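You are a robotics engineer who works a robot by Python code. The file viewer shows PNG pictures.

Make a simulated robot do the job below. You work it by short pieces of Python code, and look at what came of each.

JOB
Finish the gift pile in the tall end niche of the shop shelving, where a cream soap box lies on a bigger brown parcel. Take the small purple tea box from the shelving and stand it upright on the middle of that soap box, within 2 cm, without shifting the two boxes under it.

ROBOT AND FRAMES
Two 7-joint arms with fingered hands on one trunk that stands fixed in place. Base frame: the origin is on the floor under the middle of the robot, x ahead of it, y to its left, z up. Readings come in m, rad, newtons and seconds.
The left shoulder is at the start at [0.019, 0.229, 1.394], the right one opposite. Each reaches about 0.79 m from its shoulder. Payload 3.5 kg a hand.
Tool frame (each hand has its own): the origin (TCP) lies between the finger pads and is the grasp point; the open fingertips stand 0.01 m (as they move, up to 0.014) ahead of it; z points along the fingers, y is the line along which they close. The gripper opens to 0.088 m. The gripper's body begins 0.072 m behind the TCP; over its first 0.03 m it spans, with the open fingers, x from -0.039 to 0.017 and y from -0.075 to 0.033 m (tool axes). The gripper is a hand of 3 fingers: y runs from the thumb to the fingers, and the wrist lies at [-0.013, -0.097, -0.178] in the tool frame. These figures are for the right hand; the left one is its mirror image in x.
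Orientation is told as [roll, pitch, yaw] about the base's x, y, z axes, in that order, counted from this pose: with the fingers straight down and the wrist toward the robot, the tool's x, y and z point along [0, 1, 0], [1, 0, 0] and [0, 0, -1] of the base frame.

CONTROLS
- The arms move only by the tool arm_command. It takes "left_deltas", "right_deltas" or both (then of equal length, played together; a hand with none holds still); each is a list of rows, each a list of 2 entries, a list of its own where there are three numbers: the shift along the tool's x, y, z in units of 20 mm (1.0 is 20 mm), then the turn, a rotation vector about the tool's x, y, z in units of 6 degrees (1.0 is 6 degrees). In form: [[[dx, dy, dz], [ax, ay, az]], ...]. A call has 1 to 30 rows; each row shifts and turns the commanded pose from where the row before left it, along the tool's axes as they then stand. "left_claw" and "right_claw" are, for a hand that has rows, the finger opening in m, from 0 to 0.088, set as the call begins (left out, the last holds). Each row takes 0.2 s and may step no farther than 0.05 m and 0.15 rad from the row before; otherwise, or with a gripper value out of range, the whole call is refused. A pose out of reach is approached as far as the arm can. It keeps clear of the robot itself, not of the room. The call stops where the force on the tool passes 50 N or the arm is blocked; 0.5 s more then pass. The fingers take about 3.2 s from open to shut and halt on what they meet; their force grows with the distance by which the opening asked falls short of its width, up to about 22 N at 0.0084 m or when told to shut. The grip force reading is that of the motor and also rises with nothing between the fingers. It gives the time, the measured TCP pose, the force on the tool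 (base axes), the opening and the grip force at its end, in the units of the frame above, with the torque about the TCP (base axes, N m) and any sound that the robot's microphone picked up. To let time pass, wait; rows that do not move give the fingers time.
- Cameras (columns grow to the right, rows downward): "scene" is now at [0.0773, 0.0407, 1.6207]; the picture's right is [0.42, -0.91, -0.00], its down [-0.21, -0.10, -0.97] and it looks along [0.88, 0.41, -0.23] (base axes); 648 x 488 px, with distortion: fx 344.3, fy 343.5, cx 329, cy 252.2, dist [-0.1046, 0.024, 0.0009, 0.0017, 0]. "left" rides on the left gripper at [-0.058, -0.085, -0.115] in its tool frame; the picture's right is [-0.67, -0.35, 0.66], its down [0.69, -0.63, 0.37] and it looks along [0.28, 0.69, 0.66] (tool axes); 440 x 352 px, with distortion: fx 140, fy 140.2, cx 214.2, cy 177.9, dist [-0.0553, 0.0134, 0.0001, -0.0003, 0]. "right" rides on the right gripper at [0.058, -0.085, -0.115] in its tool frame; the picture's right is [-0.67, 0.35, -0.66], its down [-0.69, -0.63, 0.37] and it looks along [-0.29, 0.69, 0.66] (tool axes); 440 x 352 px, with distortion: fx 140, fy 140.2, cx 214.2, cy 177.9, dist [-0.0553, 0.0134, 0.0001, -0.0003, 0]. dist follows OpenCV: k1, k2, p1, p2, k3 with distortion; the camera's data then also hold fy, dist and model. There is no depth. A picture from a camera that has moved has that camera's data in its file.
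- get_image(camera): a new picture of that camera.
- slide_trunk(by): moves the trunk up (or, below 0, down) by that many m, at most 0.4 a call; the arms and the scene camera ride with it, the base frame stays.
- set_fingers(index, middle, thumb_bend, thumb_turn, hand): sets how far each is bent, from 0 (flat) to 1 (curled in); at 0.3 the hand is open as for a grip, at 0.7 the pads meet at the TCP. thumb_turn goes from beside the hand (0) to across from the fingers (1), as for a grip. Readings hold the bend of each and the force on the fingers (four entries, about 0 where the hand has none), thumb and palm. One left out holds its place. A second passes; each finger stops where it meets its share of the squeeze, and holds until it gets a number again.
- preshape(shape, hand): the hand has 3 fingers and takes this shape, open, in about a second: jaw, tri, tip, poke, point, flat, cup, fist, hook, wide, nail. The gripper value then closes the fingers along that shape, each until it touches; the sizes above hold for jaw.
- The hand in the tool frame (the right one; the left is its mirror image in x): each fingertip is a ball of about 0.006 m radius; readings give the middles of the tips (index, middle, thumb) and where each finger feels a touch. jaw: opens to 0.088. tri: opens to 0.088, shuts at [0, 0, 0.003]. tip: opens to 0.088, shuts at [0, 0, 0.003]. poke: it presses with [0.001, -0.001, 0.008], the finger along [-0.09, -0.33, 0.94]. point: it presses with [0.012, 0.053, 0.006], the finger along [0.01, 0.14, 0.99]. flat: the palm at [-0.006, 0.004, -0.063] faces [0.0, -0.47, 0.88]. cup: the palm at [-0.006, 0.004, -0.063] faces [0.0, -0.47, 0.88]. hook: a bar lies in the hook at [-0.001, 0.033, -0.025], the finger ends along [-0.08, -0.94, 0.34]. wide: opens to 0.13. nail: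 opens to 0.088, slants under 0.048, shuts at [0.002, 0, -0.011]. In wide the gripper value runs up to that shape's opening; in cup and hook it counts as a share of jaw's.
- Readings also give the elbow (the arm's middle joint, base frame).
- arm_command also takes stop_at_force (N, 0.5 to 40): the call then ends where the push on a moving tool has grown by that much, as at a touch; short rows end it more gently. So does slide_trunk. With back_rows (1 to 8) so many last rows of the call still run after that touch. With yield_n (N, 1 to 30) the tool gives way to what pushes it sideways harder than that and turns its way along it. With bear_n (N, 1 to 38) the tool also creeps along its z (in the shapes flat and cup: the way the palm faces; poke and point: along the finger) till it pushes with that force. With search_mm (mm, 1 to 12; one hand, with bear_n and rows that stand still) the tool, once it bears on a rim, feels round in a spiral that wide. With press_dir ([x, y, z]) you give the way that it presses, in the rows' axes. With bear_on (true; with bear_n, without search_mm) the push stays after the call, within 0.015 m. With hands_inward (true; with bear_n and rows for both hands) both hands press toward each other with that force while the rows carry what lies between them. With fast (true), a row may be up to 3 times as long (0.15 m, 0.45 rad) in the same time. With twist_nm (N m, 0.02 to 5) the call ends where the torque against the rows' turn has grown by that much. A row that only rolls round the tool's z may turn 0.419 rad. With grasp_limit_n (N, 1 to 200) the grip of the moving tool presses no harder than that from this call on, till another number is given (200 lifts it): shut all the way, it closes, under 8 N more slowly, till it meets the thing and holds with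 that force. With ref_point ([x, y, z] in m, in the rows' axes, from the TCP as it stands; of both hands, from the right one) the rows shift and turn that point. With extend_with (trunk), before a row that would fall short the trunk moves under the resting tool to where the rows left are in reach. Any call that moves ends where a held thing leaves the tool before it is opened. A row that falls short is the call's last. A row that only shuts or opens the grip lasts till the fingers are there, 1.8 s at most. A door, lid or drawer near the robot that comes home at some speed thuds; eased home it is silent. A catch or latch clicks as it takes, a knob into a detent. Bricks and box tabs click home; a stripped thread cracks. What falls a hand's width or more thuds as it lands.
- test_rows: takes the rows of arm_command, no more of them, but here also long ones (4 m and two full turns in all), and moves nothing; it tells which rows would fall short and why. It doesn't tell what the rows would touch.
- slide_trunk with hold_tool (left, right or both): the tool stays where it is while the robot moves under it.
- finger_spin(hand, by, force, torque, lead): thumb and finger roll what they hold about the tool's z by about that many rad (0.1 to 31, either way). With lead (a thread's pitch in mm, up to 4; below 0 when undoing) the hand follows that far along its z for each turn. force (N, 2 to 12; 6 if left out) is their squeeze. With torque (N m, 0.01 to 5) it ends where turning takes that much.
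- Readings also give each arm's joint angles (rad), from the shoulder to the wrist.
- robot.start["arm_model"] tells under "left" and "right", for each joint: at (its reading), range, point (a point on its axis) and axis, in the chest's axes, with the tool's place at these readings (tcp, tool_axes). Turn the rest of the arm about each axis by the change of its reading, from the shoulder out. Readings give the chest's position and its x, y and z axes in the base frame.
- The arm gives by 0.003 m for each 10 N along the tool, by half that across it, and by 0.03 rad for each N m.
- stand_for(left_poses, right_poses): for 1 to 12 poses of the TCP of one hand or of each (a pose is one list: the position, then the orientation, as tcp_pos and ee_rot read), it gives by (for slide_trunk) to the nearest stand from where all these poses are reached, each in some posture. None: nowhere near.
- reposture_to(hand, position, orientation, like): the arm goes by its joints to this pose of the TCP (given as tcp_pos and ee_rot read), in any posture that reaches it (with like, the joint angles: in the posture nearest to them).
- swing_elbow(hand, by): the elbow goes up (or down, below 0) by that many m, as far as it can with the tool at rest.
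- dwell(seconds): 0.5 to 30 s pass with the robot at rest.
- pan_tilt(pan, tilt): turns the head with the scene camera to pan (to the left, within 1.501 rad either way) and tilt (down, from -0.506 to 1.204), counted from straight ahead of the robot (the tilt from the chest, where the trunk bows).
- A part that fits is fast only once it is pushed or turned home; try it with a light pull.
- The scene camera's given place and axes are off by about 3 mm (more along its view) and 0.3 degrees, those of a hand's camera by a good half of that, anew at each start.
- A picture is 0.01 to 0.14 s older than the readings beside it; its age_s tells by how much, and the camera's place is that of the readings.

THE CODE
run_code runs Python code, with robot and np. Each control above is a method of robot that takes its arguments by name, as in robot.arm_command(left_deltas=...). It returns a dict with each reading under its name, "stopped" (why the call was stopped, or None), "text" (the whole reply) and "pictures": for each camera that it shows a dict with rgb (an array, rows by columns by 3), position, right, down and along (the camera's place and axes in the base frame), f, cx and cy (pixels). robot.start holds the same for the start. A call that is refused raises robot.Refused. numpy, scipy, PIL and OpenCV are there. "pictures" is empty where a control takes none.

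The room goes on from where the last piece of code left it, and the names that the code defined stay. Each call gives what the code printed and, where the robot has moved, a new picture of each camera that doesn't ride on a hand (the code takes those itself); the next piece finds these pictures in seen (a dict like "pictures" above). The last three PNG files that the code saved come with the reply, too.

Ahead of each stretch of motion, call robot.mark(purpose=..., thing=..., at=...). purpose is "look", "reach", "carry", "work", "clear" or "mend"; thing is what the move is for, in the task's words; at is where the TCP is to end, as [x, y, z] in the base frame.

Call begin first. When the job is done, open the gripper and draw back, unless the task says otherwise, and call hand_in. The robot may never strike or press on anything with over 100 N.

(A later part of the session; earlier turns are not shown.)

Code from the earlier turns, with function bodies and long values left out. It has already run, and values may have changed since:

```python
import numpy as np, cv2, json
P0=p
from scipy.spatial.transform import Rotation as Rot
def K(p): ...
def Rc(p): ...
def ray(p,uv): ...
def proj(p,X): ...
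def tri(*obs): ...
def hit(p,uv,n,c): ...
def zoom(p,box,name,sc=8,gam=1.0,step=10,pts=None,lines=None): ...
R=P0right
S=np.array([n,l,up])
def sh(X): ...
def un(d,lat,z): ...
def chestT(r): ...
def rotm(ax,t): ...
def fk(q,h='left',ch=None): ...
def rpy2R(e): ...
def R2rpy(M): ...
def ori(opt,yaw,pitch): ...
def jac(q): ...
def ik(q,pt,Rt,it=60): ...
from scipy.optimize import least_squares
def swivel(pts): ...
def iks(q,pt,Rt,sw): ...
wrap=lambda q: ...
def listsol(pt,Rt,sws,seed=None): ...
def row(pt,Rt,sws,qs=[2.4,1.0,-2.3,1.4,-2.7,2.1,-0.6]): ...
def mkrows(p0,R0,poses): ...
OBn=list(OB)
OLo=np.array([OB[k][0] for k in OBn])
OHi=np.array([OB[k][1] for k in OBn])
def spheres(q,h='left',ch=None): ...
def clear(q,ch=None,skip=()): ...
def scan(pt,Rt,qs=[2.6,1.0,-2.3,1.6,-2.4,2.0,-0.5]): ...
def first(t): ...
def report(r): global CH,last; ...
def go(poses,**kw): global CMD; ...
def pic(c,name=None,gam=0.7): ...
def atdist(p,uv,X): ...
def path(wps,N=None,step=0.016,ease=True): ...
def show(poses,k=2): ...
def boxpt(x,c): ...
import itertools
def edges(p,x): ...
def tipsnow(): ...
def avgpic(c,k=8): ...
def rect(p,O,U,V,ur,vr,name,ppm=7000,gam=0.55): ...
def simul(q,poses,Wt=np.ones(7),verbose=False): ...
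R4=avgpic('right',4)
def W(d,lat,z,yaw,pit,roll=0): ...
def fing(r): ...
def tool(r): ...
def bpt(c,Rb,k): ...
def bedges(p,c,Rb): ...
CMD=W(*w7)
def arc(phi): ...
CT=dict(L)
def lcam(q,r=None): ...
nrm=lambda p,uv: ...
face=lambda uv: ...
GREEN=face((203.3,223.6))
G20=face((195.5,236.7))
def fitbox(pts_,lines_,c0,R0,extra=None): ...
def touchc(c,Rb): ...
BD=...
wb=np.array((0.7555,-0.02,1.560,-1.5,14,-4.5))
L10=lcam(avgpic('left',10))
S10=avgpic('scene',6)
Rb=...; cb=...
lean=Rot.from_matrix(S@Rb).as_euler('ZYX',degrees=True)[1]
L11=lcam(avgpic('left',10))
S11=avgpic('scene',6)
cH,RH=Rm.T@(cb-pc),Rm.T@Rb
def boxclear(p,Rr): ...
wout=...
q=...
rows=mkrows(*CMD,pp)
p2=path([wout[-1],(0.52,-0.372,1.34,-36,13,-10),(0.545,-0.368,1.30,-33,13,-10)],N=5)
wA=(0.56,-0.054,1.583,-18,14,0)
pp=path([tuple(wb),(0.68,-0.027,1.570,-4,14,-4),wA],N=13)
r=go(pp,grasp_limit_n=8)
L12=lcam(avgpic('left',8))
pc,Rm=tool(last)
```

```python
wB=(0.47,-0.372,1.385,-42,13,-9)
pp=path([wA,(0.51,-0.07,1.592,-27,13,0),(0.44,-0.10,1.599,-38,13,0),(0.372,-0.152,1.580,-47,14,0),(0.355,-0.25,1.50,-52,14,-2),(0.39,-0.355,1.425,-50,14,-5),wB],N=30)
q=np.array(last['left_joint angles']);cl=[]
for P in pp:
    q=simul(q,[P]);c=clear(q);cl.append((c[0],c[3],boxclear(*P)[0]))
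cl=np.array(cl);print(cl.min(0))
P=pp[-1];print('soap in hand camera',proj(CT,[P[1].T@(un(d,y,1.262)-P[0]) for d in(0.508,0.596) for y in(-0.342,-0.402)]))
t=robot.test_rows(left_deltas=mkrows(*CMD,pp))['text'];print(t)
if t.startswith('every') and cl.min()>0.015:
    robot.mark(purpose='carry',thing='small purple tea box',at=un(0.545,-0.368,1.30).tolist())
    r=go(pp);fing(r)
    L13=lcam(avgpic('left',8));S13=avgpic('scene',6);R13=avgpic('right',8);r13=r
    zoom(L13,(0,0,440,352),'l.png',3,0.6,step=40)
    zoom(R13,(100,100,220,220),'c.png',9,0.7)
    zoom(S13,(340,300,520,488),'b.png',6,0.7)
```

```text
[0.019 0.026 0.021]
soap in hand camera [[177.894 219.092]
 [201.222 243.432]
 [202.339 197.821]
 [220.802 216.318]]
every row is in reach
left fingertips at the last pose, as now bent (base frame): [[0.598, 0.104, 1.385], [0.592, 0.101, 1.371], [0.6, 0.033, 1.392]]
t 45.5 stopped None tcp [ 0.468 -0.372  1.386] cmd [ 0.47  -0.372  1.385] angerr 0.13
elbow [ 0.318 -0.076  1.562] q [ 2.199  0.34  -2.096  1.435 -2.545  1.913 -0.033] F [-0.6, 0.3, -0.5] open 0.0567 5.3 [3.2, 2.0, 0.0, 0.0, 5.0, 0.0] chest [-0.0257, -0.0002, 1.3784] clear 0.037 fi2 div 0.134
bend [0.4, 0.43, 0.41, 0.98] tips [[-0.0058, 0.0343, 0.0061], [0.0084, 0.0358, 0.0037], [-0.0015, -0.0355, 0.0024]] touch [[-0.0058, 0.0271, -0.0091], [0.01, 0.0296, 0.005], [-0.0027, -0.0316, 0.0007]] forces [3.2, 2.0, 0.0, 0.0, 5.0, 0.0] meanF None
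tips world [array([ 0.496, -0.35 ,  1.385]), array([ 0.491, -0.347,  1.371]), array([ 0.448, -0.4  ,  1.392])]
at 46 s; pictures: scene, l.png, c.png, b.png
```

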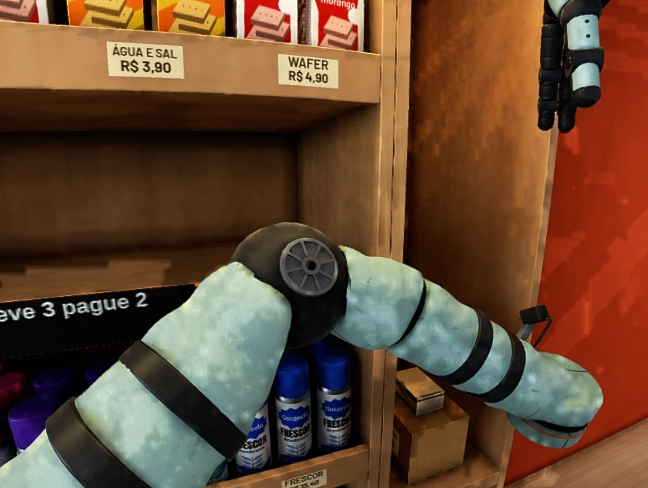

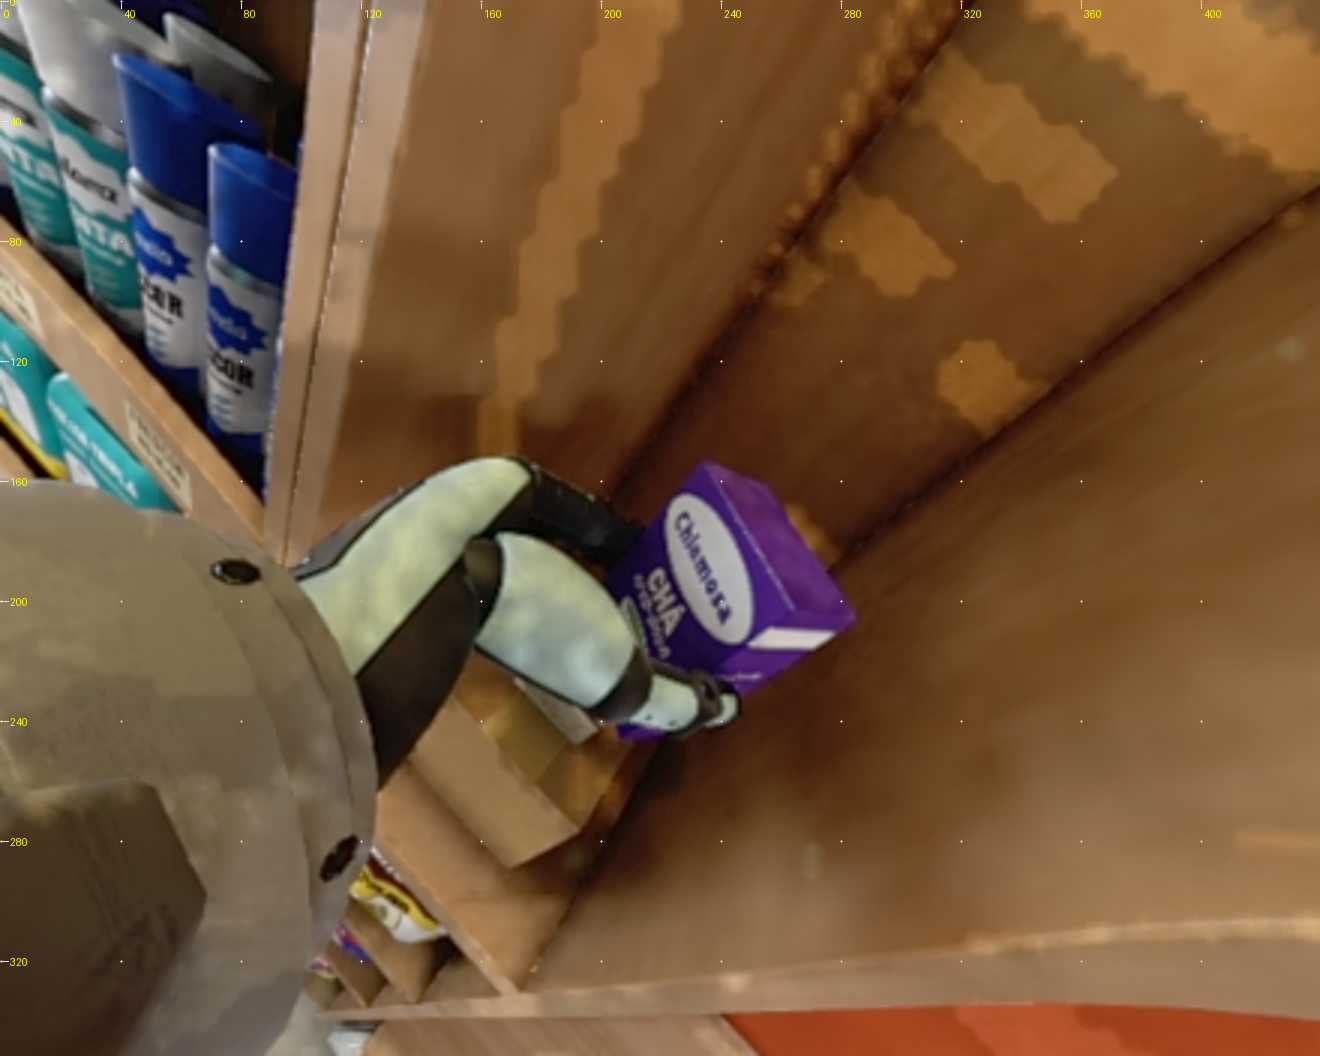

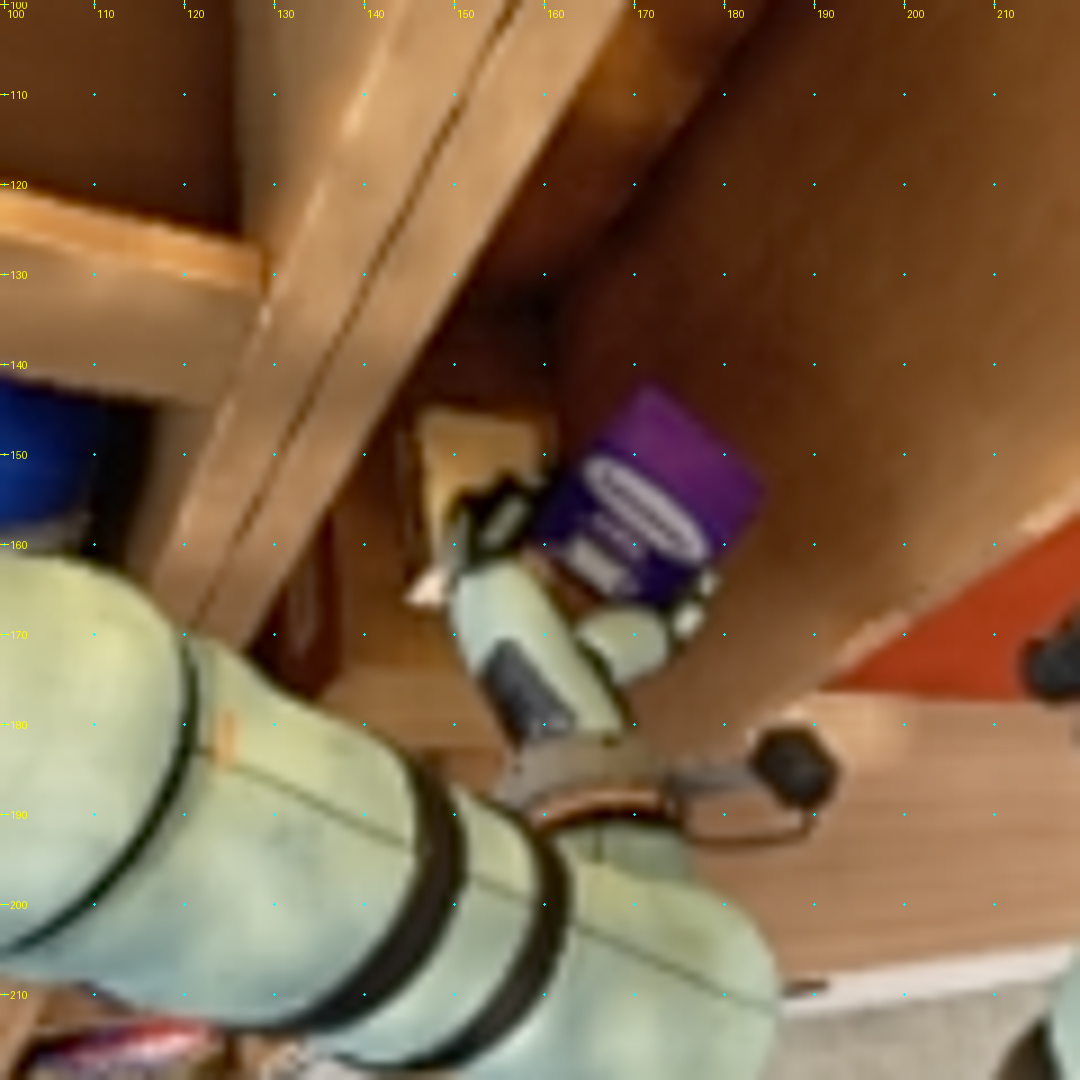

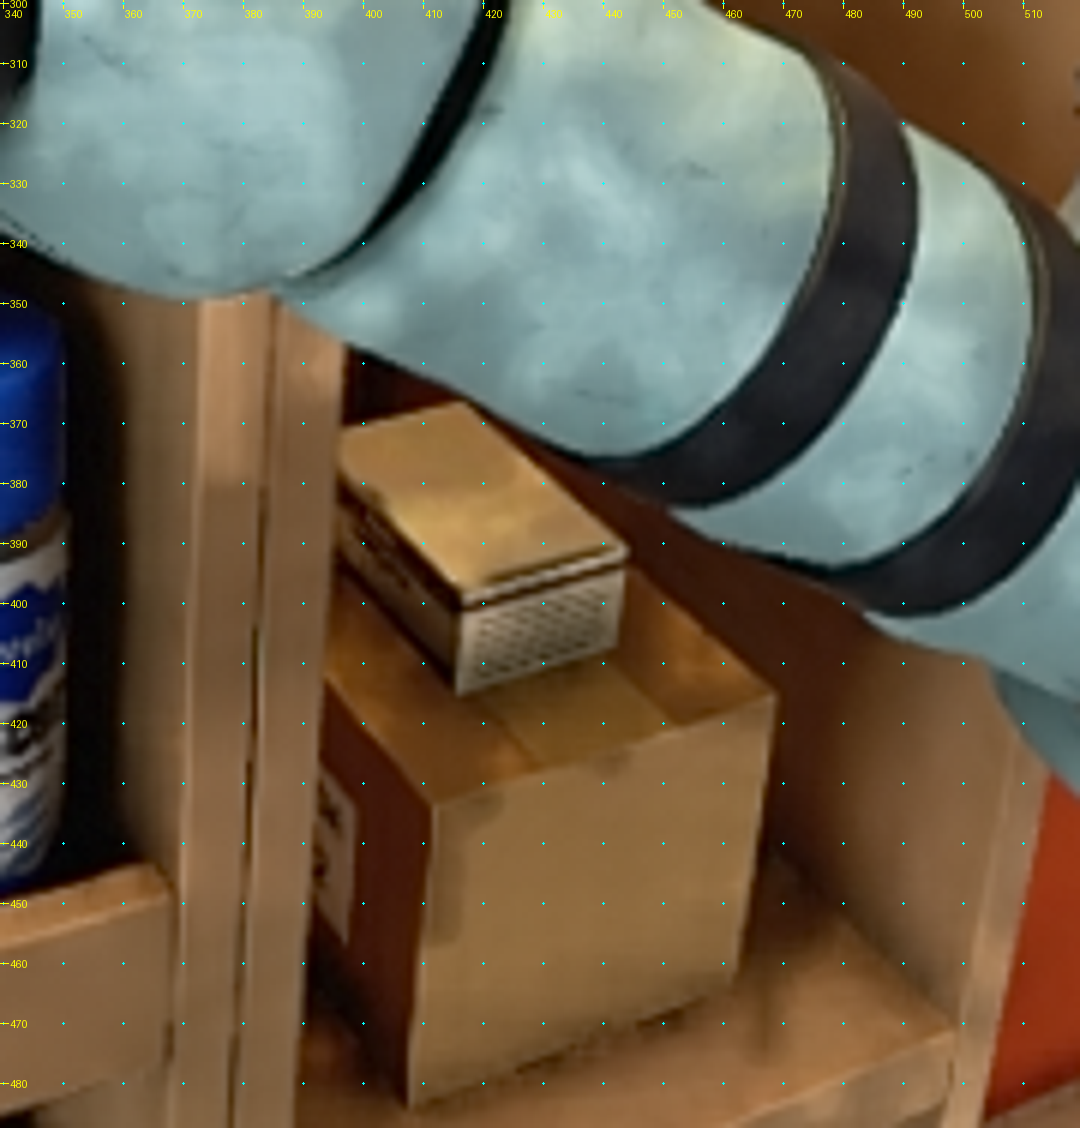

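```python
zoom(L13,(125,205,235,340),'a.png',8,0.7)
zoom(L13,(190,145,300,255),'b.png',10,0.7)
zoom(R4,(120,130,180,195),'c.png',16,0.7)
```

```text
at 46 s; pictures: a.png, b.png, c.png
```

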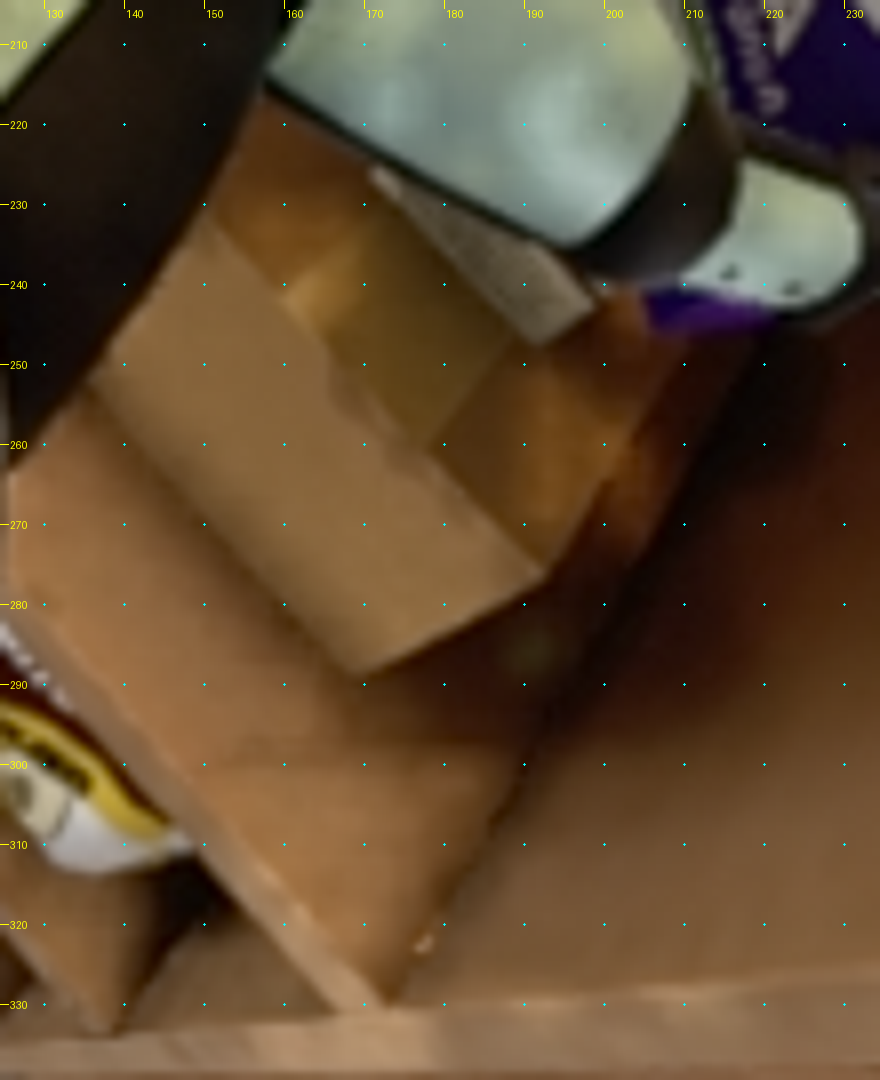

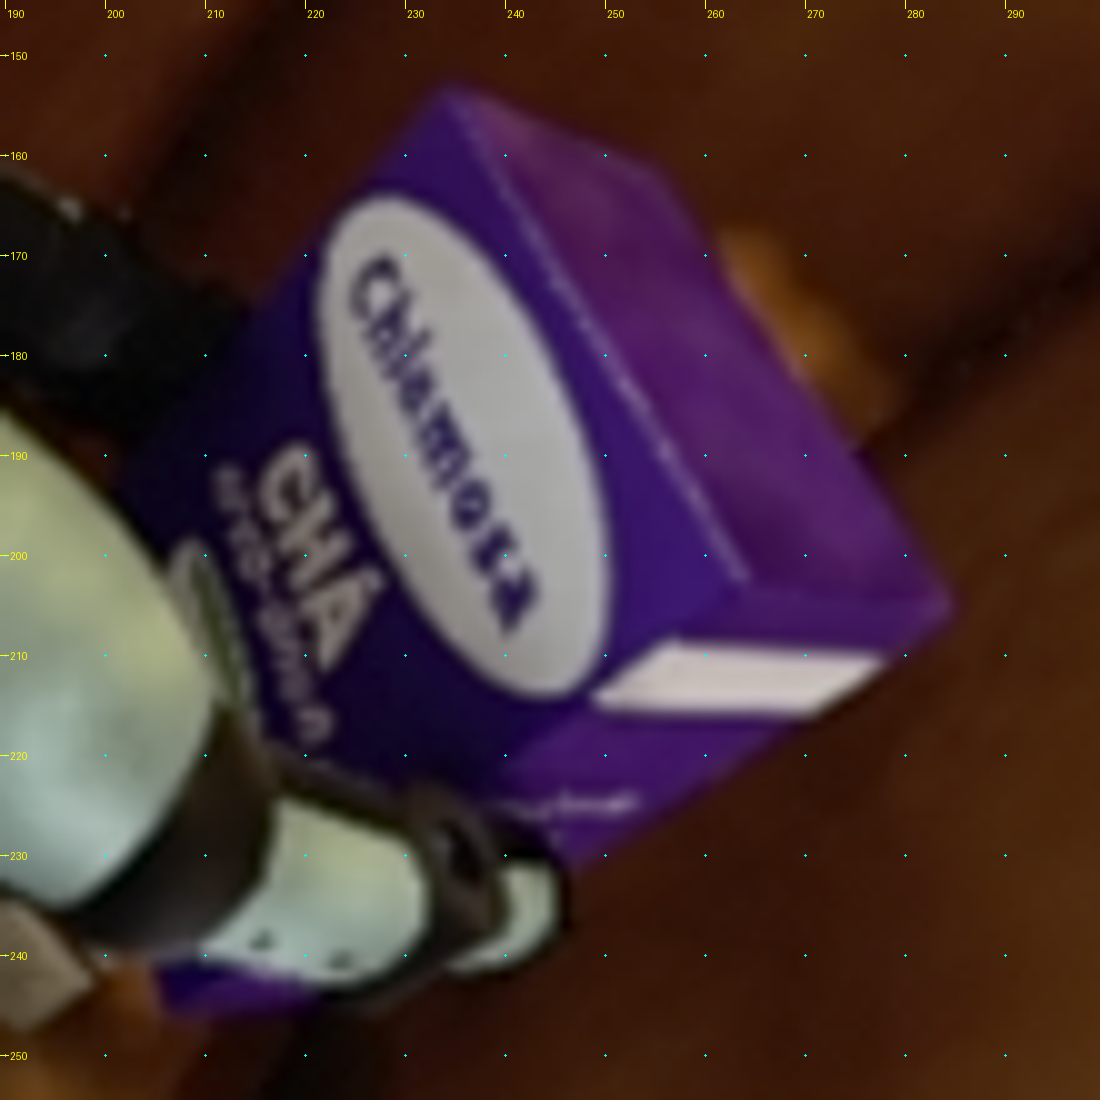

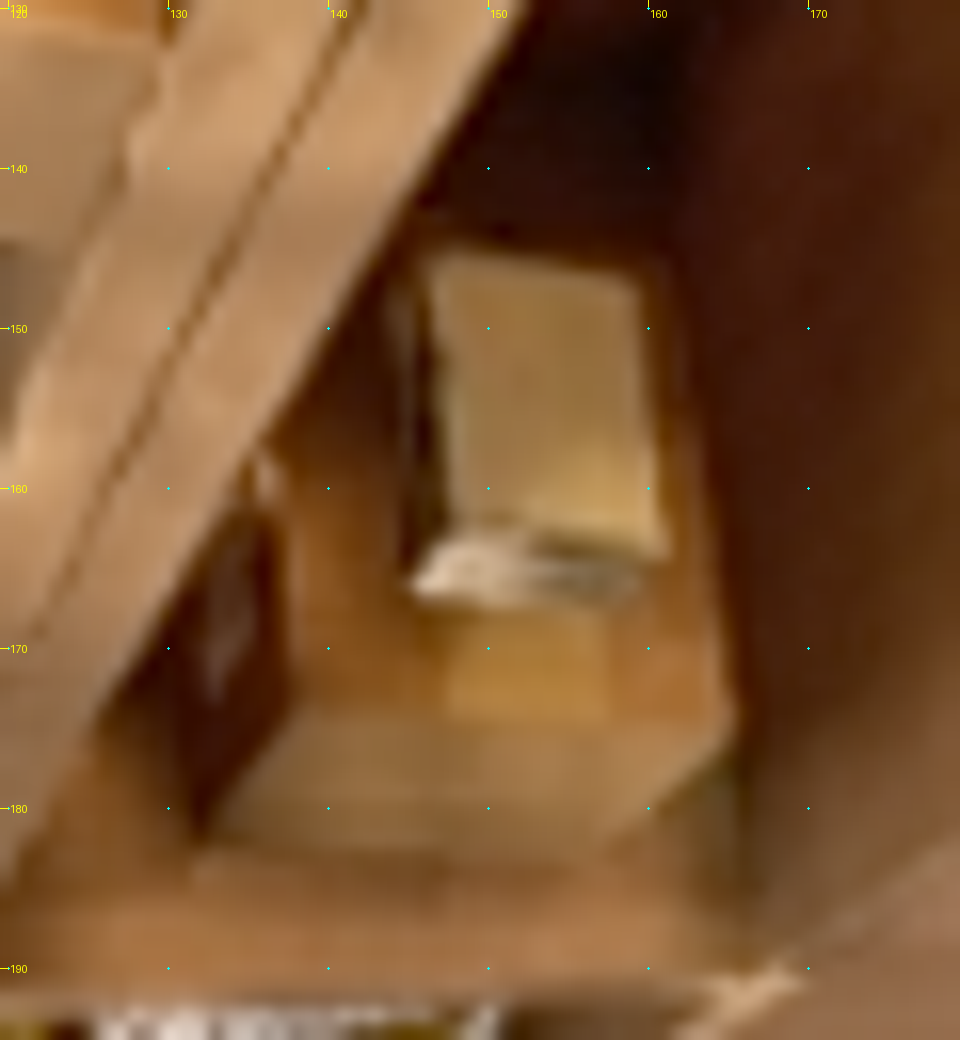

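```python
def adj(p,b):
    q=dict(p);M=Rc(p);q['position']=p['position']+M@b[:3];M=M@Rot.from_rotvec(b[3:]).as_matrix();q['right'],q['down'],q['along']=M.T;return q
pc,Rm=tool(last)
O=[ # camera group, picture, body, corner, pixel
('s',P0,'soap',(-1,1,1),(418.5,386.8)),('s',P0,'soap',(-1,-1,1),(446.3,379.7)),('s',P0,'soap',(1,-1,1),(418,356.5)),('s',P0,'soap',(-1,1,0),(417.5,404.5)),('s',P0,'soap',(-1,-1,0),(444.5,396.5)),
('s',P0,'par',(-1,1,1),(413.6,422.3)),('s',P0,'par',(-1,-1,1),(471.3,405.3)),('s',P0,'par',(-1,1,0),(409.3,473.3)),
('s',S13,'soap',(-1,1,1),(416.3,398)),('s',S13,'soap',(-1,-1,1),(444,390.3)),('s',S13,'soap',(1,-1,1),(416.5,366.3)),('s',S13,'soap',(-1,1,0),(415.3,415.3)),('s',S13,'soap',(-1,-1,0),(442.2,407)),
('s',S13,'par',(-1,1,1),(411.5,433.3)),('s',S13,'par',(-1,-1,1),(468.7,415.5)),('s',S13,'par',(-1,1,0),(407.5,484)),('s',S13,'par',(-1,-1,0),(462,463)),
('r',R,'soap',(-1,1,1),(149.7,160.3)),('r',R,'soap',(-1,-1,1),(163.4,161.4)),('r',R,'soap',(1,-1,1),(161.3,144.7)),('r',R,'soap',(1,1,1),(148.2,142.7)),('r',R,'par',(-1,1,1),(140,172.2)),('r',R,'par',(-1,-1,1),(167.8,173.2)),
('r',R4,'soap',(-1,1,1),(147.7,162.6)),('r',R4,'soap',(-1,-1,1),(161.1,163.8)),('r',R4,'soap',(1,-1,1),(159.3,146.9)),('r',R4,'soap',(1,1,1),(146.3,145.3)),
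('r',R13,'soap',(1,-1,1),(159.3,146.5)),('r',R13,'soap',(1,1,1),(146.2,145)),
('l',L13,'soap',(-1,1,0),(170.3,226.3)),('l',L13,'soap',(-1,-1,0),(191.6,247.6)),('l',L13,'par',(-1,-1,1),(192.8,276.5)),('l',L13,'par',(-1,-1,0),(169.5,289.2)),
('l',L13,'tea',(-1,1,1),(234.7,152.6)),('l',L13,'tea',(-1,-1,1),(264,203)),('l',L13,'tea',(1,1,1),(254.8,160.8)),('l',L13,'tea',(1,-1,1),(285.3,205)),('l',L13,'tea',(-1,-1,-1),(205.8,246.5)),('l',L13,'tea',(-1,*GREEN),(211.3,207.3)),
('r',R13,'tea',(1,1,1),(171.8,142)),('r',R13,'tea',(1,-1,1),(184.7,153.7))]
OL=[('l',L13,'par',(-1,1,1),(-1,-1,1),(160,241.8)),('l',L13,'par',(-1,-1,1),(1,-1,1),(210,247)),('l',L13,'tea',(1,-1,1),(1,-1,-1),(248,231.3)),('l',L13,'tea',(-1,1,1),(-1,1,-1),(201,191.5)),('l',L13,'tea',(-1,-1,1),(-1,-1,-1),(248.3,214.8)),('l',L13,'tea',(-1,-1,-1),(1,-1,-1),(219,245))]
def unpack(x):
    par=np.r_[x[0]+0.085,x[1:4],0.17,x[4:6]];soap=np.r_[x[6:8],x[2]+x[5],x[8:12]]
    c=pc+Rm@(cH+x[12:15]);Rb=Rm@Rot.from_rotvec(x[15:18]).as_matrix()@RH
    return par,soap,c,Rb,dict(s=x[18:24],r=x[24:30],l=x[30:36]),x[36:39]
def F(x):
    par,soap,c,Rb,B,dim=unpack(x);e=[]
    pt=lambda b,k:boxpt(par,k) if b=='par' else boxpt(soap,k) if b=='soap' else c+Rb@(np.array(k)*dim/2)
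    for g,p,b,k,uv in O:e+=list((proj(adj(p,B[g]),pt(b,k))[0]-uv)/0.5)
    for g,p,b,k1,k2,uv in OL:
        o,d=ray(adj(p,B[g]),uv);nn=np.cross(pt(b,k1)-o,pt(b,k2)-o);e.append(p['f']*nn@d/np.linalg.norm(nn)/0.5)
    for g,s_ in(('s',1),('r',0.8),('l',0.55)):e+=list(B[g][:3]/(0.003*s_))+list(B[g][3:]/(0.0052*s_))
    e+=touchc(c,Rb);e+=list((dim-BD)/[0.002,0.0005,0.0015])
    return np.array(e)
x0=np.r_[0.472,-0.373,1.115,0.04,0.124,0.11,0.553,-0.372,0.04,0.087,0.06,0.036,np.zeros(24),BD]
sol=least_squares(F,x0);PAR,SOAP,cb,Rb,BI,dim=unpack(sol.x);sd=np.sqrt(np.diag(np.linalg.inv(sol.jac.T@sol.jac)))
np.set_printoptions(precision=4)
print('rms',np.sqrt((sol.fun**2).mean()),np.abs(sol.fun).max());print('parcel',PAR);print('soap',SOAP,'top',SOAP[2]+SOAP[6],sd[6:8],sd[2]);print('tea',sh(cb),Rot.from_matrix(S@Rb).as_euler('ZYX',degrees=True),dim,np.degrees(sd[15:18]));print(BI)
print('tcp',sh(pc))
```

```text
rms 0.5600114247294837 1.7450222624066782
parcel [ 0.5563 -0.3689  1.1226  0.0035  0.17    0.1181  0.1076]
soap [ 0.5502 -0.3686  1.2302  0.0092  0.0855  0.0577  0.036 ] top 1.2662019880215736 [0.0028 0.0015] 0.004591842849856759
tea [ 0.4746 -0.3791  1.3924] [-38.9585   0.0391  -0.2663] [0.0338 0.0595 0.0834] [0.6002 0.542  0.361 ]
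{'s': array([-0.0011,  0.0001,  0.0007,  0.0034, -0.0062, -0.    ]), 'r': array([ 0.001 ,  0.0005, -0.0001, -0.0009,  0.0008, -0.0002]), 'l': array([-0.0001,  0.0001,  0.0001, -0.0001,  0.0004,  0.0018])}
tcp [ 0.468  -0.3717  1.3857]
at 46 s; pictures: none, as the robot has not moved
```

```python
BD=dim.copy();cH,RH=Rm.T@(cb-pc),Rm.T@Rb
off=CMD[0]-pc
Rf=W(0,0,0,-32,13,-8.8)[1]
pf=un(SOAP[0],SOAP[1],SOAP[2]+SOAP[6]+BD[2]/2)-Rf@cH+off
wF=tuple(S@pf)+(-32,13,-8.8);print(wF)
wC=(wF[0],wF[1],wF[2]+0.013,-32,13,-8.8)
pp=path([wB,(0.527,-0.366,1.348,-35,13,-8.8),wC],N=11)
simul(last['left_joint angles'],pp[::2]+[W(*wF)],verbose=True)
t=robot.test_rows(left_deltas=mkrows(*CMD,pp+[W(*wF)]))['text'];print(t)
if t.startswith('every'):
    robot.mark(purpose='carry',thing='small purple tea box',at=pf.tolist())
    r=go(pp);fing(r)
    L14=lcam(avgpic('left',8));R14=adj(avgpic('right',8),BI['r'])
    pc,Rm=tool(last);cb,Rb=pc+Rm@cH,Rm@RH;print('tea',sh(cb),Rot.from_matrix(S@Rb).as_euler('ZYX',degrees=True))
    zoom(L14,(140,140,310,310),'a.png',6,0.7,lines=edges(L14,SOAP)+bedges(L14,cb,Rb))
    zoom(R14,(120,120,190,195),'c.png',14,0.7,pts=proj(R14,[boxpt(SOAP,(a,b,1)) for a in(-1,1) for b in(-1,1)]+[bpt(cb,Rb,(a,b,1)) for a in(-1,1) for b in(-1,1)]))
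```

```text
(np.float64(0.544426536945556), np.float64(-0.36270686616847986), np.float64(1.300489695657461), -32, 13, -8.8)
   [ 0.4761 -0.3715  1.3831] sw 32 el [ 0.3223 -0.0806  1.5611] wr [ 0.2818 -0.3307  1.4255] [ 2.1855  0.3462 -2.1035  1.4224 -2.5475  1.906  -0.0336] 0.0000 0.036 fi2 div 0.138
   [ 0.4937 -0.3699  1.3753] sw 32 el [ 0.3278 -0.0835  1.5516] wr [ 0.2981 -0.3359  1.4176] [ 2.1518  0.3419 -2.1223  1.373  -2.5488  1.8994 -0.0397] 0.0000 0.034 fi2 div 0.142
   [ 0.5131 -0.3678  1.362 ] sw 33 el [ 0.3337 -0.0881  1.5376] wr [ 0.3162 -0.342   1.4042] [ 2.1053  0.33   -2.1436  1.3102 -2.5512  1.8935 -0.042 ] 0.0000 0.032 fi2 div 0.146
   [ 0.5288 -0.3657  1.3457] sw 33 el [ 0.3382 -0.0934  1.5218] wr [ 0.3311 -0.3475  1.3878] [ 2.0557  0.3115 -2.1623  1.2475 -2.5537  1.8909 -0.0393] 0.0000 0.03 fi2 div 0.15
   [ 0.5393 -0.3639  1.3274] sw 33 el [ 0.3411 -0.0987  1.5059] wr [ 0.3411 -0.3516  1.3695] [ 2.0077  0.2898 -2.1771  1.1952 -2.5581  1.8904 -0.0294] 0.0000 0.029 fi2 div 0.154
   [ 0.5444 -0.3627  1.3135] sw 33 el [ 0.3425 -0.1024  1.4945] wr [ 0.3461 -0.3539  1.3556] [ 1.9741  0.2728 -2.1862  1.1617 -2.562   1.8907 -0.0198] 0.0000 0.028 fi2 div 0.157
   [ 0.5444 -0.3627  1.3005] sw 33 el [ 0.3431 -0.1049  1.486 ] wr [ 0.3461 -0.3539  1.3426] [ 1.9495  0.26   -2.1907  1.1524 -2.5711  1.888  -0.0009] 0.0000 0.021 mi soap 0.159
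every row is in reach
left fingertips at the last pose, as now bent (base frame): [[0.637, 0.163, 1.301], [0.633, 0.16, 1.287], [0.652, 0.094, 1.308]]
t 48.1 stopped None tcp [ 0.5419 -0.3617  1.3145] cmd [ 0.5444 -0.3627  1.3135] angerr 0.26
elbow [ 0.3395 -0.0984  1.4983] q [ 1.99   0.271 -2.194  1.176 -2.552  1.89  -0.014] F [0.0, -0.1, -0.4] open 0.0567 4.9 [3.2, 1.9, 0.0, 0.1, 5.1, 0.0] chest [-0.0254, -0.0, 1.3784] clear 0.028 fi2 div 0.155
bend [0.4, 0.43, 0.41, 0.98] tips [[-0.0058, 0.0343, 0.0061], [0.0084, 0.0358, 0.0037], [-0.0015, -0.0355, 0.0024]] touch [[-0.0061, 0.0265, -0.0089], [0.0098, 0.0302, 0.0053], [-0.0028, -0.0321, 0.0007]] forces [3.2, 1.9, 0.0, 0.1, 5.1, 0.0] meanF None
tips world [array([ 0.5655, -0.3355,  1.3137]), array([ 0.5605, -0.3331,  1.3003]), array([ 0.5266, -0.3933,  1.3206])]
tea [ 0.5496 -0.3679  1.3212] [-29.1034   0.0325   0.0775]
at 48 s; pictures: scene, a.png, c.png
```

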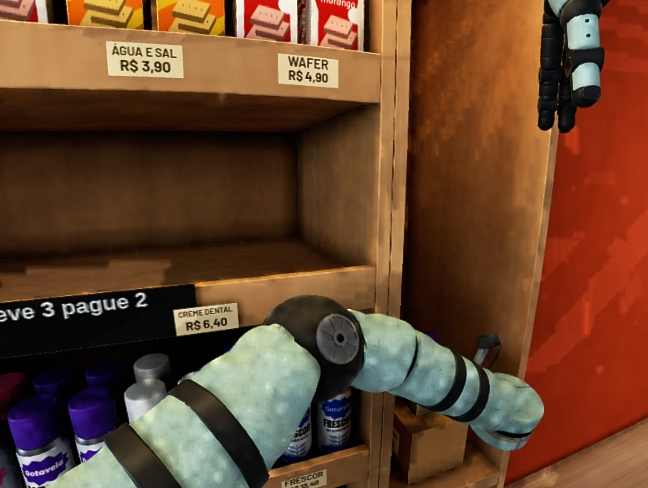

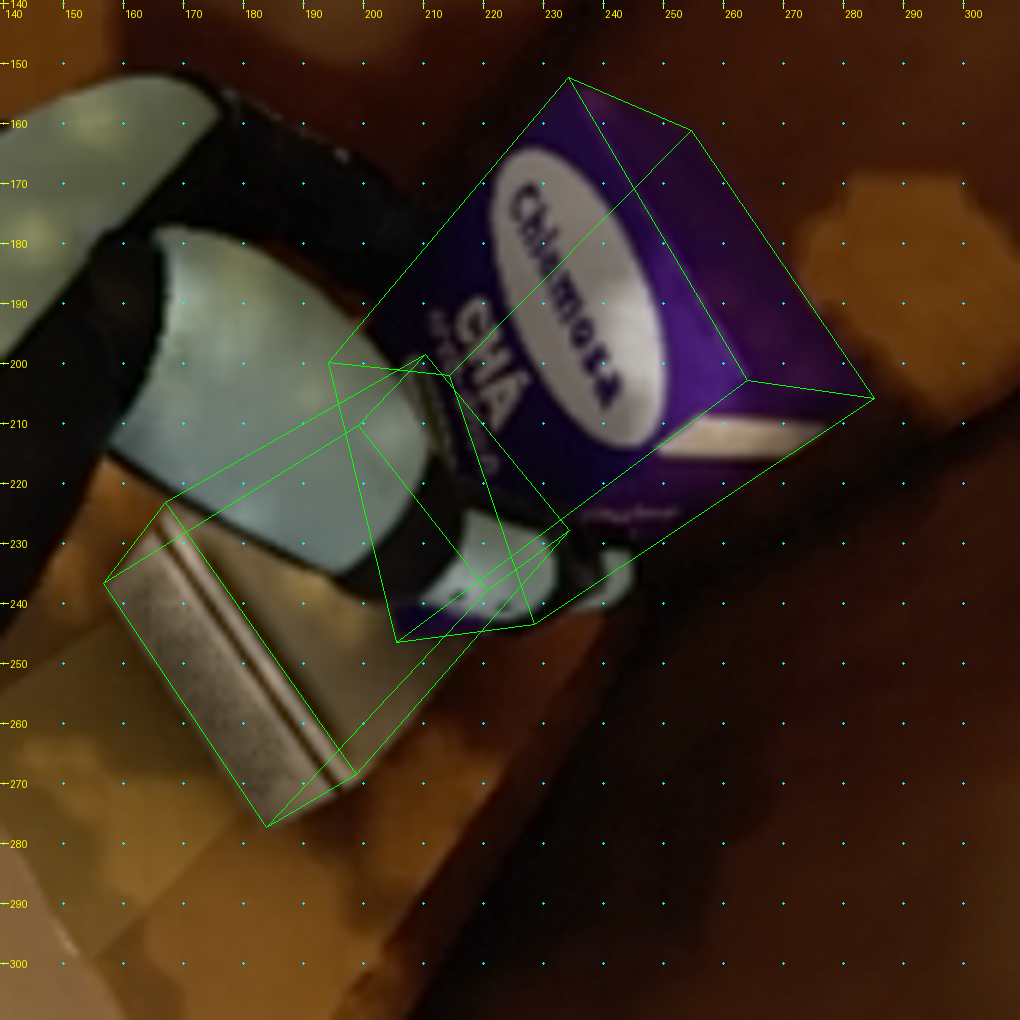

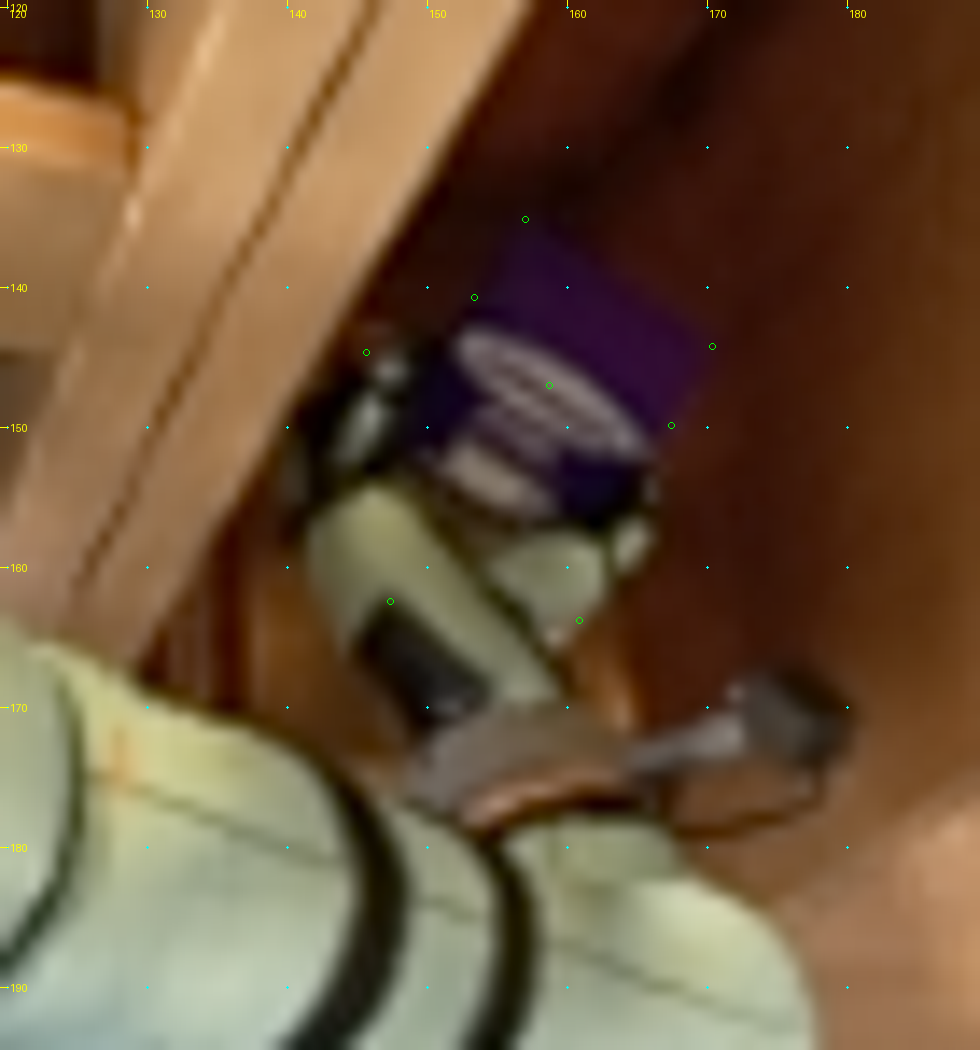

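```python
dz=np.cumsum([0.002,0.002,0.002]+[0.001]*14)
pp=[W(wC[0]+0.0005*min(1,d/0.006),wC[1]-0.0007*min(1,d/0.006),wC[2]-d,*wC[3:]) for d in dz]
r=go(pp,stop_at_force=1.5);fing(r)
L15=lcam(avgpic('left',8))
pc,Rm=tool(last);cb,Rb=pc+Rm@cH,Rm@RH;print('tea',sh(cb),'bottom',cb[2]-BD[2]/2,Rot.from_matrix(S@Rb).as_euler('ZYX',degrees=True))
zoom(L15,(140,140,310,310),'a.png',6,0.7,lines=edges(L15,SOAP)+bedges(L15,cb,Rb))
zoom(L15,(140,140,310,310),'b.png',6,0.7)
```

```text
t 51.2 stopped stopped in row 13 (left hand): the force on the tool changed by as much as was asked; the commanded pose now lies on the row's line, as far along as the tool got tcp [ 0.5422 -0.3629  1.3005] cmd [ 0.5449 -0.3634  1.2935] angerr 0.25
elbow [ 0.3392 -0.1029  1.4865] q [ 1.96   0.251 -2.201  1.15  -2.559  1.881  0.   ] F [-0.4, 0.3, 0.1] open 0.0567 5.3 [3.4, 2.0, 0.0, 0.1, 5.2, 0.0] chest [-0.0256, -0.0001, 1.3784] clear 0.022 mi soap 0.157
bend [0.4, 0.43, 0.41, 0.97] tips [[-0.0058, 0.0343, 0.0061], [0.0084, 0.0358, 0.0037], [-0.0028, -0.0361, 0.0031]] touch [[-0.0058, 0.0263, -0.0077], [0.0099, 0.0303, 0.0052], [-0.0033, -0.0321, 0.0018]] forces [3.4, 2.0, 0.0, 0.1, 5.2, 0.0] meanF None
tips world [array([ 0.5659, -0.3367,  1.2997]), array([ 0.5608, -0.3343,  1.2863]), array([ 0.5276, -0.3953,  1.3078])]
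["stopped in row 13 (left hand): the force on the tool changed by as much as was asked; the commanded pose now lies on the row's line, as far along as the tool got"]
tea [ 0.5499 -0.3691  1.3072] bottom 1.2655153220637363 [-29.1118   0.0892   0.0785]
at 51 s; pictures: scene, a.png, b.png
```

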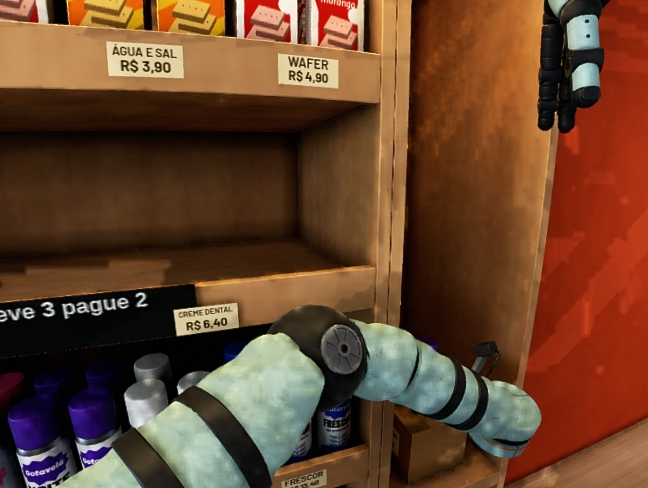

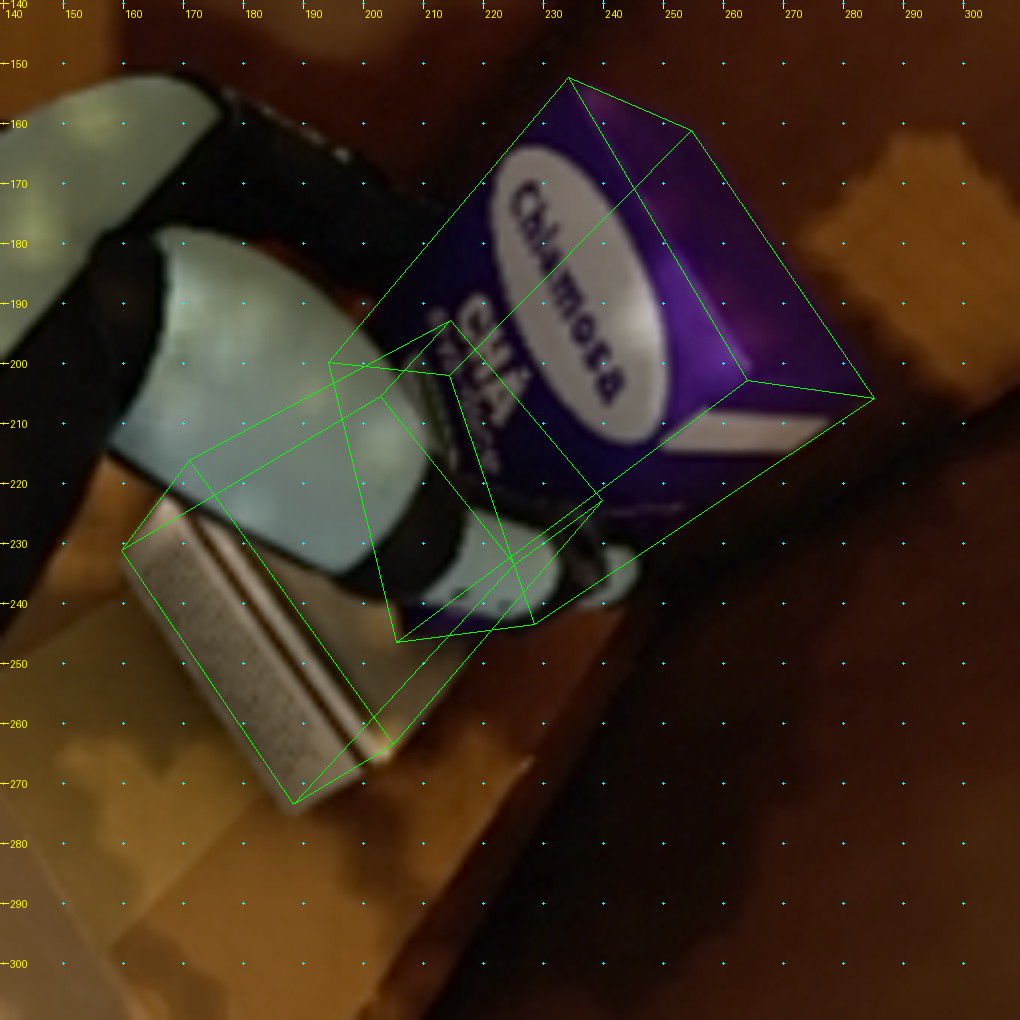

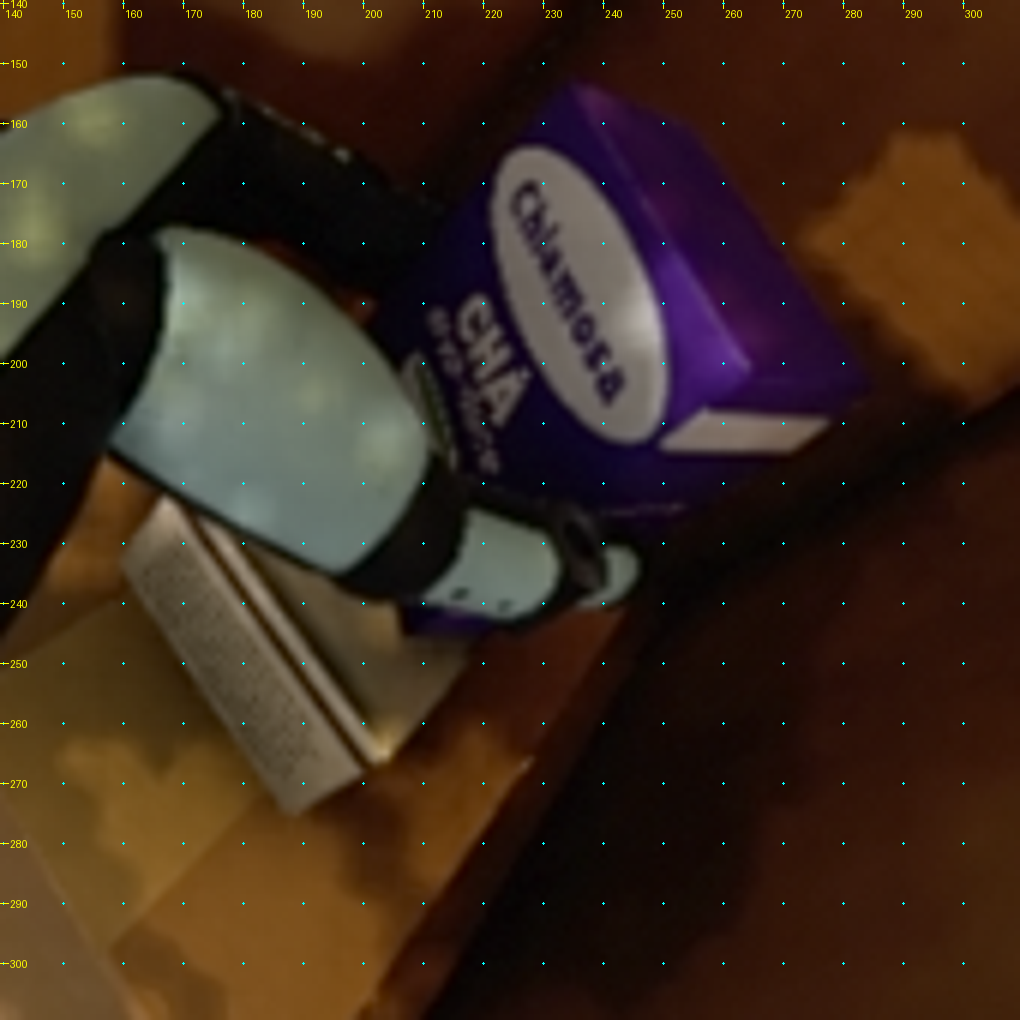

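```python
wD=(0.5449,-0.3634,1.300,-32,13,-8.8);CMD=W(*wD)
wE=(0.375,-0.35,1.34,-40,13,-3)
pp=path([wD,(0.520,-0.352,1.306,-32,13,-8.8),(0.45,-0.35,1.322,-35,13,-6),wE],N=13)
simul(last['left_joint angles'],pp[::2],verbose=True)
t=robot.test_rows(left_deltas=mkrows(*CMD,pp))['text'];print(t)
assert t.startswith('every')
robot.mark(purpose='clear',thing='small purple tea box',at=pp[-1][0].tolist())
r=robot.set_fingers(index=0.3,middle=0.3,thumb_bend=0.27,hand='left');report(r);fing(r)
if max(r['left_finger forces'])<0.4 and r['left_opening']>0.078:
    r=go(pp);fing(r)
L16=lcam(avgpic('left',8));R16=adj(avgpic('right',8),BI['r']);S16=adj(avgpic('scene',6),BI['s'])
zoom(L16,(0,0,440,352),'l.png',3,0.7,step=40)
zoom(L16,(180,150,310,290),'a.png',8,0.7,lines=edges(L16,SOAP)+bedges(L16,cb,Rb))
zoom(R16,(120,120,190,195),'c.png',14,0.7,pts=proj(R16,[boxpt(SOAP,(a,b,1)) for a in(-1,1) for b in(-1,1)]+[boxpt(PAR,(-1,b,1)) for b in(-1,1)]+[bpt(cb,Rb,(a,b,1)) for a in(-1,1) for b in(-1,1)]))
```

```text
[ 0.538  -0.3592  1.3017] sw 32 el [ 0.3409 -0.1043  1.4921] wr [ 0.3397 -0.3504  1.3438] [ 1.9707  0.2616 -2.1999  1.1906 -2.5572  1.8973  0.0183] 0.0000 0.024 mi soap 0.157
   [ 0.5164 -0.3518  1.3068] sw 31 el [ 0.3343 -0.103   1.5062] wr [ 0.318  -0.3429  1.349 ] [ 2.0191  0.264  -2.1947  1.2829 -2.5485  1.9489  0.0444] 0.0000 0.017 fi2 div 0.152
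   [ 0.4861 -0.3505  1.3138] sw 30 el [ 0.3206 -0.1052  1.5194] wr [ 0.2876 -0.338   1.3542] [ 2.0746  0.2415 -2.1846  1.3602 -2.537   1.9993  0.0521] 0.0000 0.015 fi2 div 0.145
   [ 0.4522 -0.35    1.3215] sw 29 el [ 0.3035 -0.1074  1.5331] wr [ 0.2537 -0.3306  1.3592] [ 2.1364  0.2124 -2.1693  1.4401 -2.5273  2.0431  0.0535] 0.0000 0.015 fi2 div 0.135
   [ 0.4198 -0.35    1.3291] sw 27 el [ 0.2862 -0.1092  1.5445] wr [ 0.2217 -0.3238  1.3646] [ 2.193   0.1816 -2.1456  1.5003 -2.5144  2.08    0.0508] 0.0000 0.019 fi2 div 0.123
   [ 0.3928 -0.35    1.3357] sw 26 el [ 0.2713 -0.1099  1.5535] wr [ 0.1954 -0.317   1.3694] [ 2.2404  0.1562 -2.1208  1.5461 -2.5043  2.1055  0.0466] 0.0000 0.034 fi2 div 0.113
   [ 0.375 -0.35   1.34 ] sw 26 el [ 0.2613 -0.1099  1.5591] wr [ 0.1783 -0.3121  1.3725] [ 2.2714  0.1398 -2.1022  1.5737 -2.4981  2.1199  0.0427] 0.0000 0.048 fi2 div 0.106
every row is in reach
left fingertips at the last pose, as now bent (base frame): [[0.514, 0.052, 1.343], [0.509, 0.051, 1.329], [0.518, -0.019, 1.344]]
t 52.4 stopped None tcp [ 0.5423 -0.3628  1.3005] cmd [ 0.5449 -0.3634  1.3   ] angerr 0.26
elbow [ 0.3392 -0.1029  1.4865] q [ 1.96   0.253 -2.201  1.15  -2.559  1.881  0.   ] F [-1.1, -0.5, -0.2] open 0.0803 0.2 [0.1, 0.0, 0.0, 0.0, 0.1, 0.0] chest [-0.0256, -0.0, 1.3784] clear 0.022 mi soap 0.158
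bend [0.34, 0.3, 0.33, 0.98] tips [[-0.0046, 0.0441, 0.0038], [0.0086, 0.0499, 0.0032], [0.0013, -0.0508, 0.0014]] touch None forces [0.1, 0.0, 0.0, 0.0, 0.1, 0.0] meanF [-0.04, 0.08, 0.09]
tips world [array([ 0.5686, -0.327 ,  1.2976]), array([ 0.5675, -0.3219,  1.2842]), array([ 0.5178, -0.407 ,  1.3064])]
t 56.2 stopped None tcp [ 0.3743 -0.35    1.3409] cmd [ 0.375 -0.35   1.34 ] angerr 0.08
elbow [ 0.2627 -0.1067  1.5575] q [ 2.26   0.154 -2.082  1.576 -2.534  2.15   0.016] F [-0.5, 0.6, 0.6] open 0.0851 0.1 [0.0, 0.0, 0.0, 0.1, 0.0, 0.1] chest [-0.0284, -0.0012, 1.3786] clear 0.049 fi2 div 0.109
bend [0.31, 0.3, 0.34, 0.97] tips [[-0.005, 0.0482, 0.0033], [0.0086, 0.0499, 0.0032], [0.0009, -0.0523, 0.0017]] touch None forces [0.0, 0.0, 0.0, 0.1, 0.0, 0.1] meanF None
tips world [array([ 0.4084, -0.3154,  1.3425]), array([ 0.4066, -0.3126,  1.3292]), array([ 0.3423, -0.3914,  1.3424])]
at 56 s; pictures: scene, l.png, a.png, c.png
```

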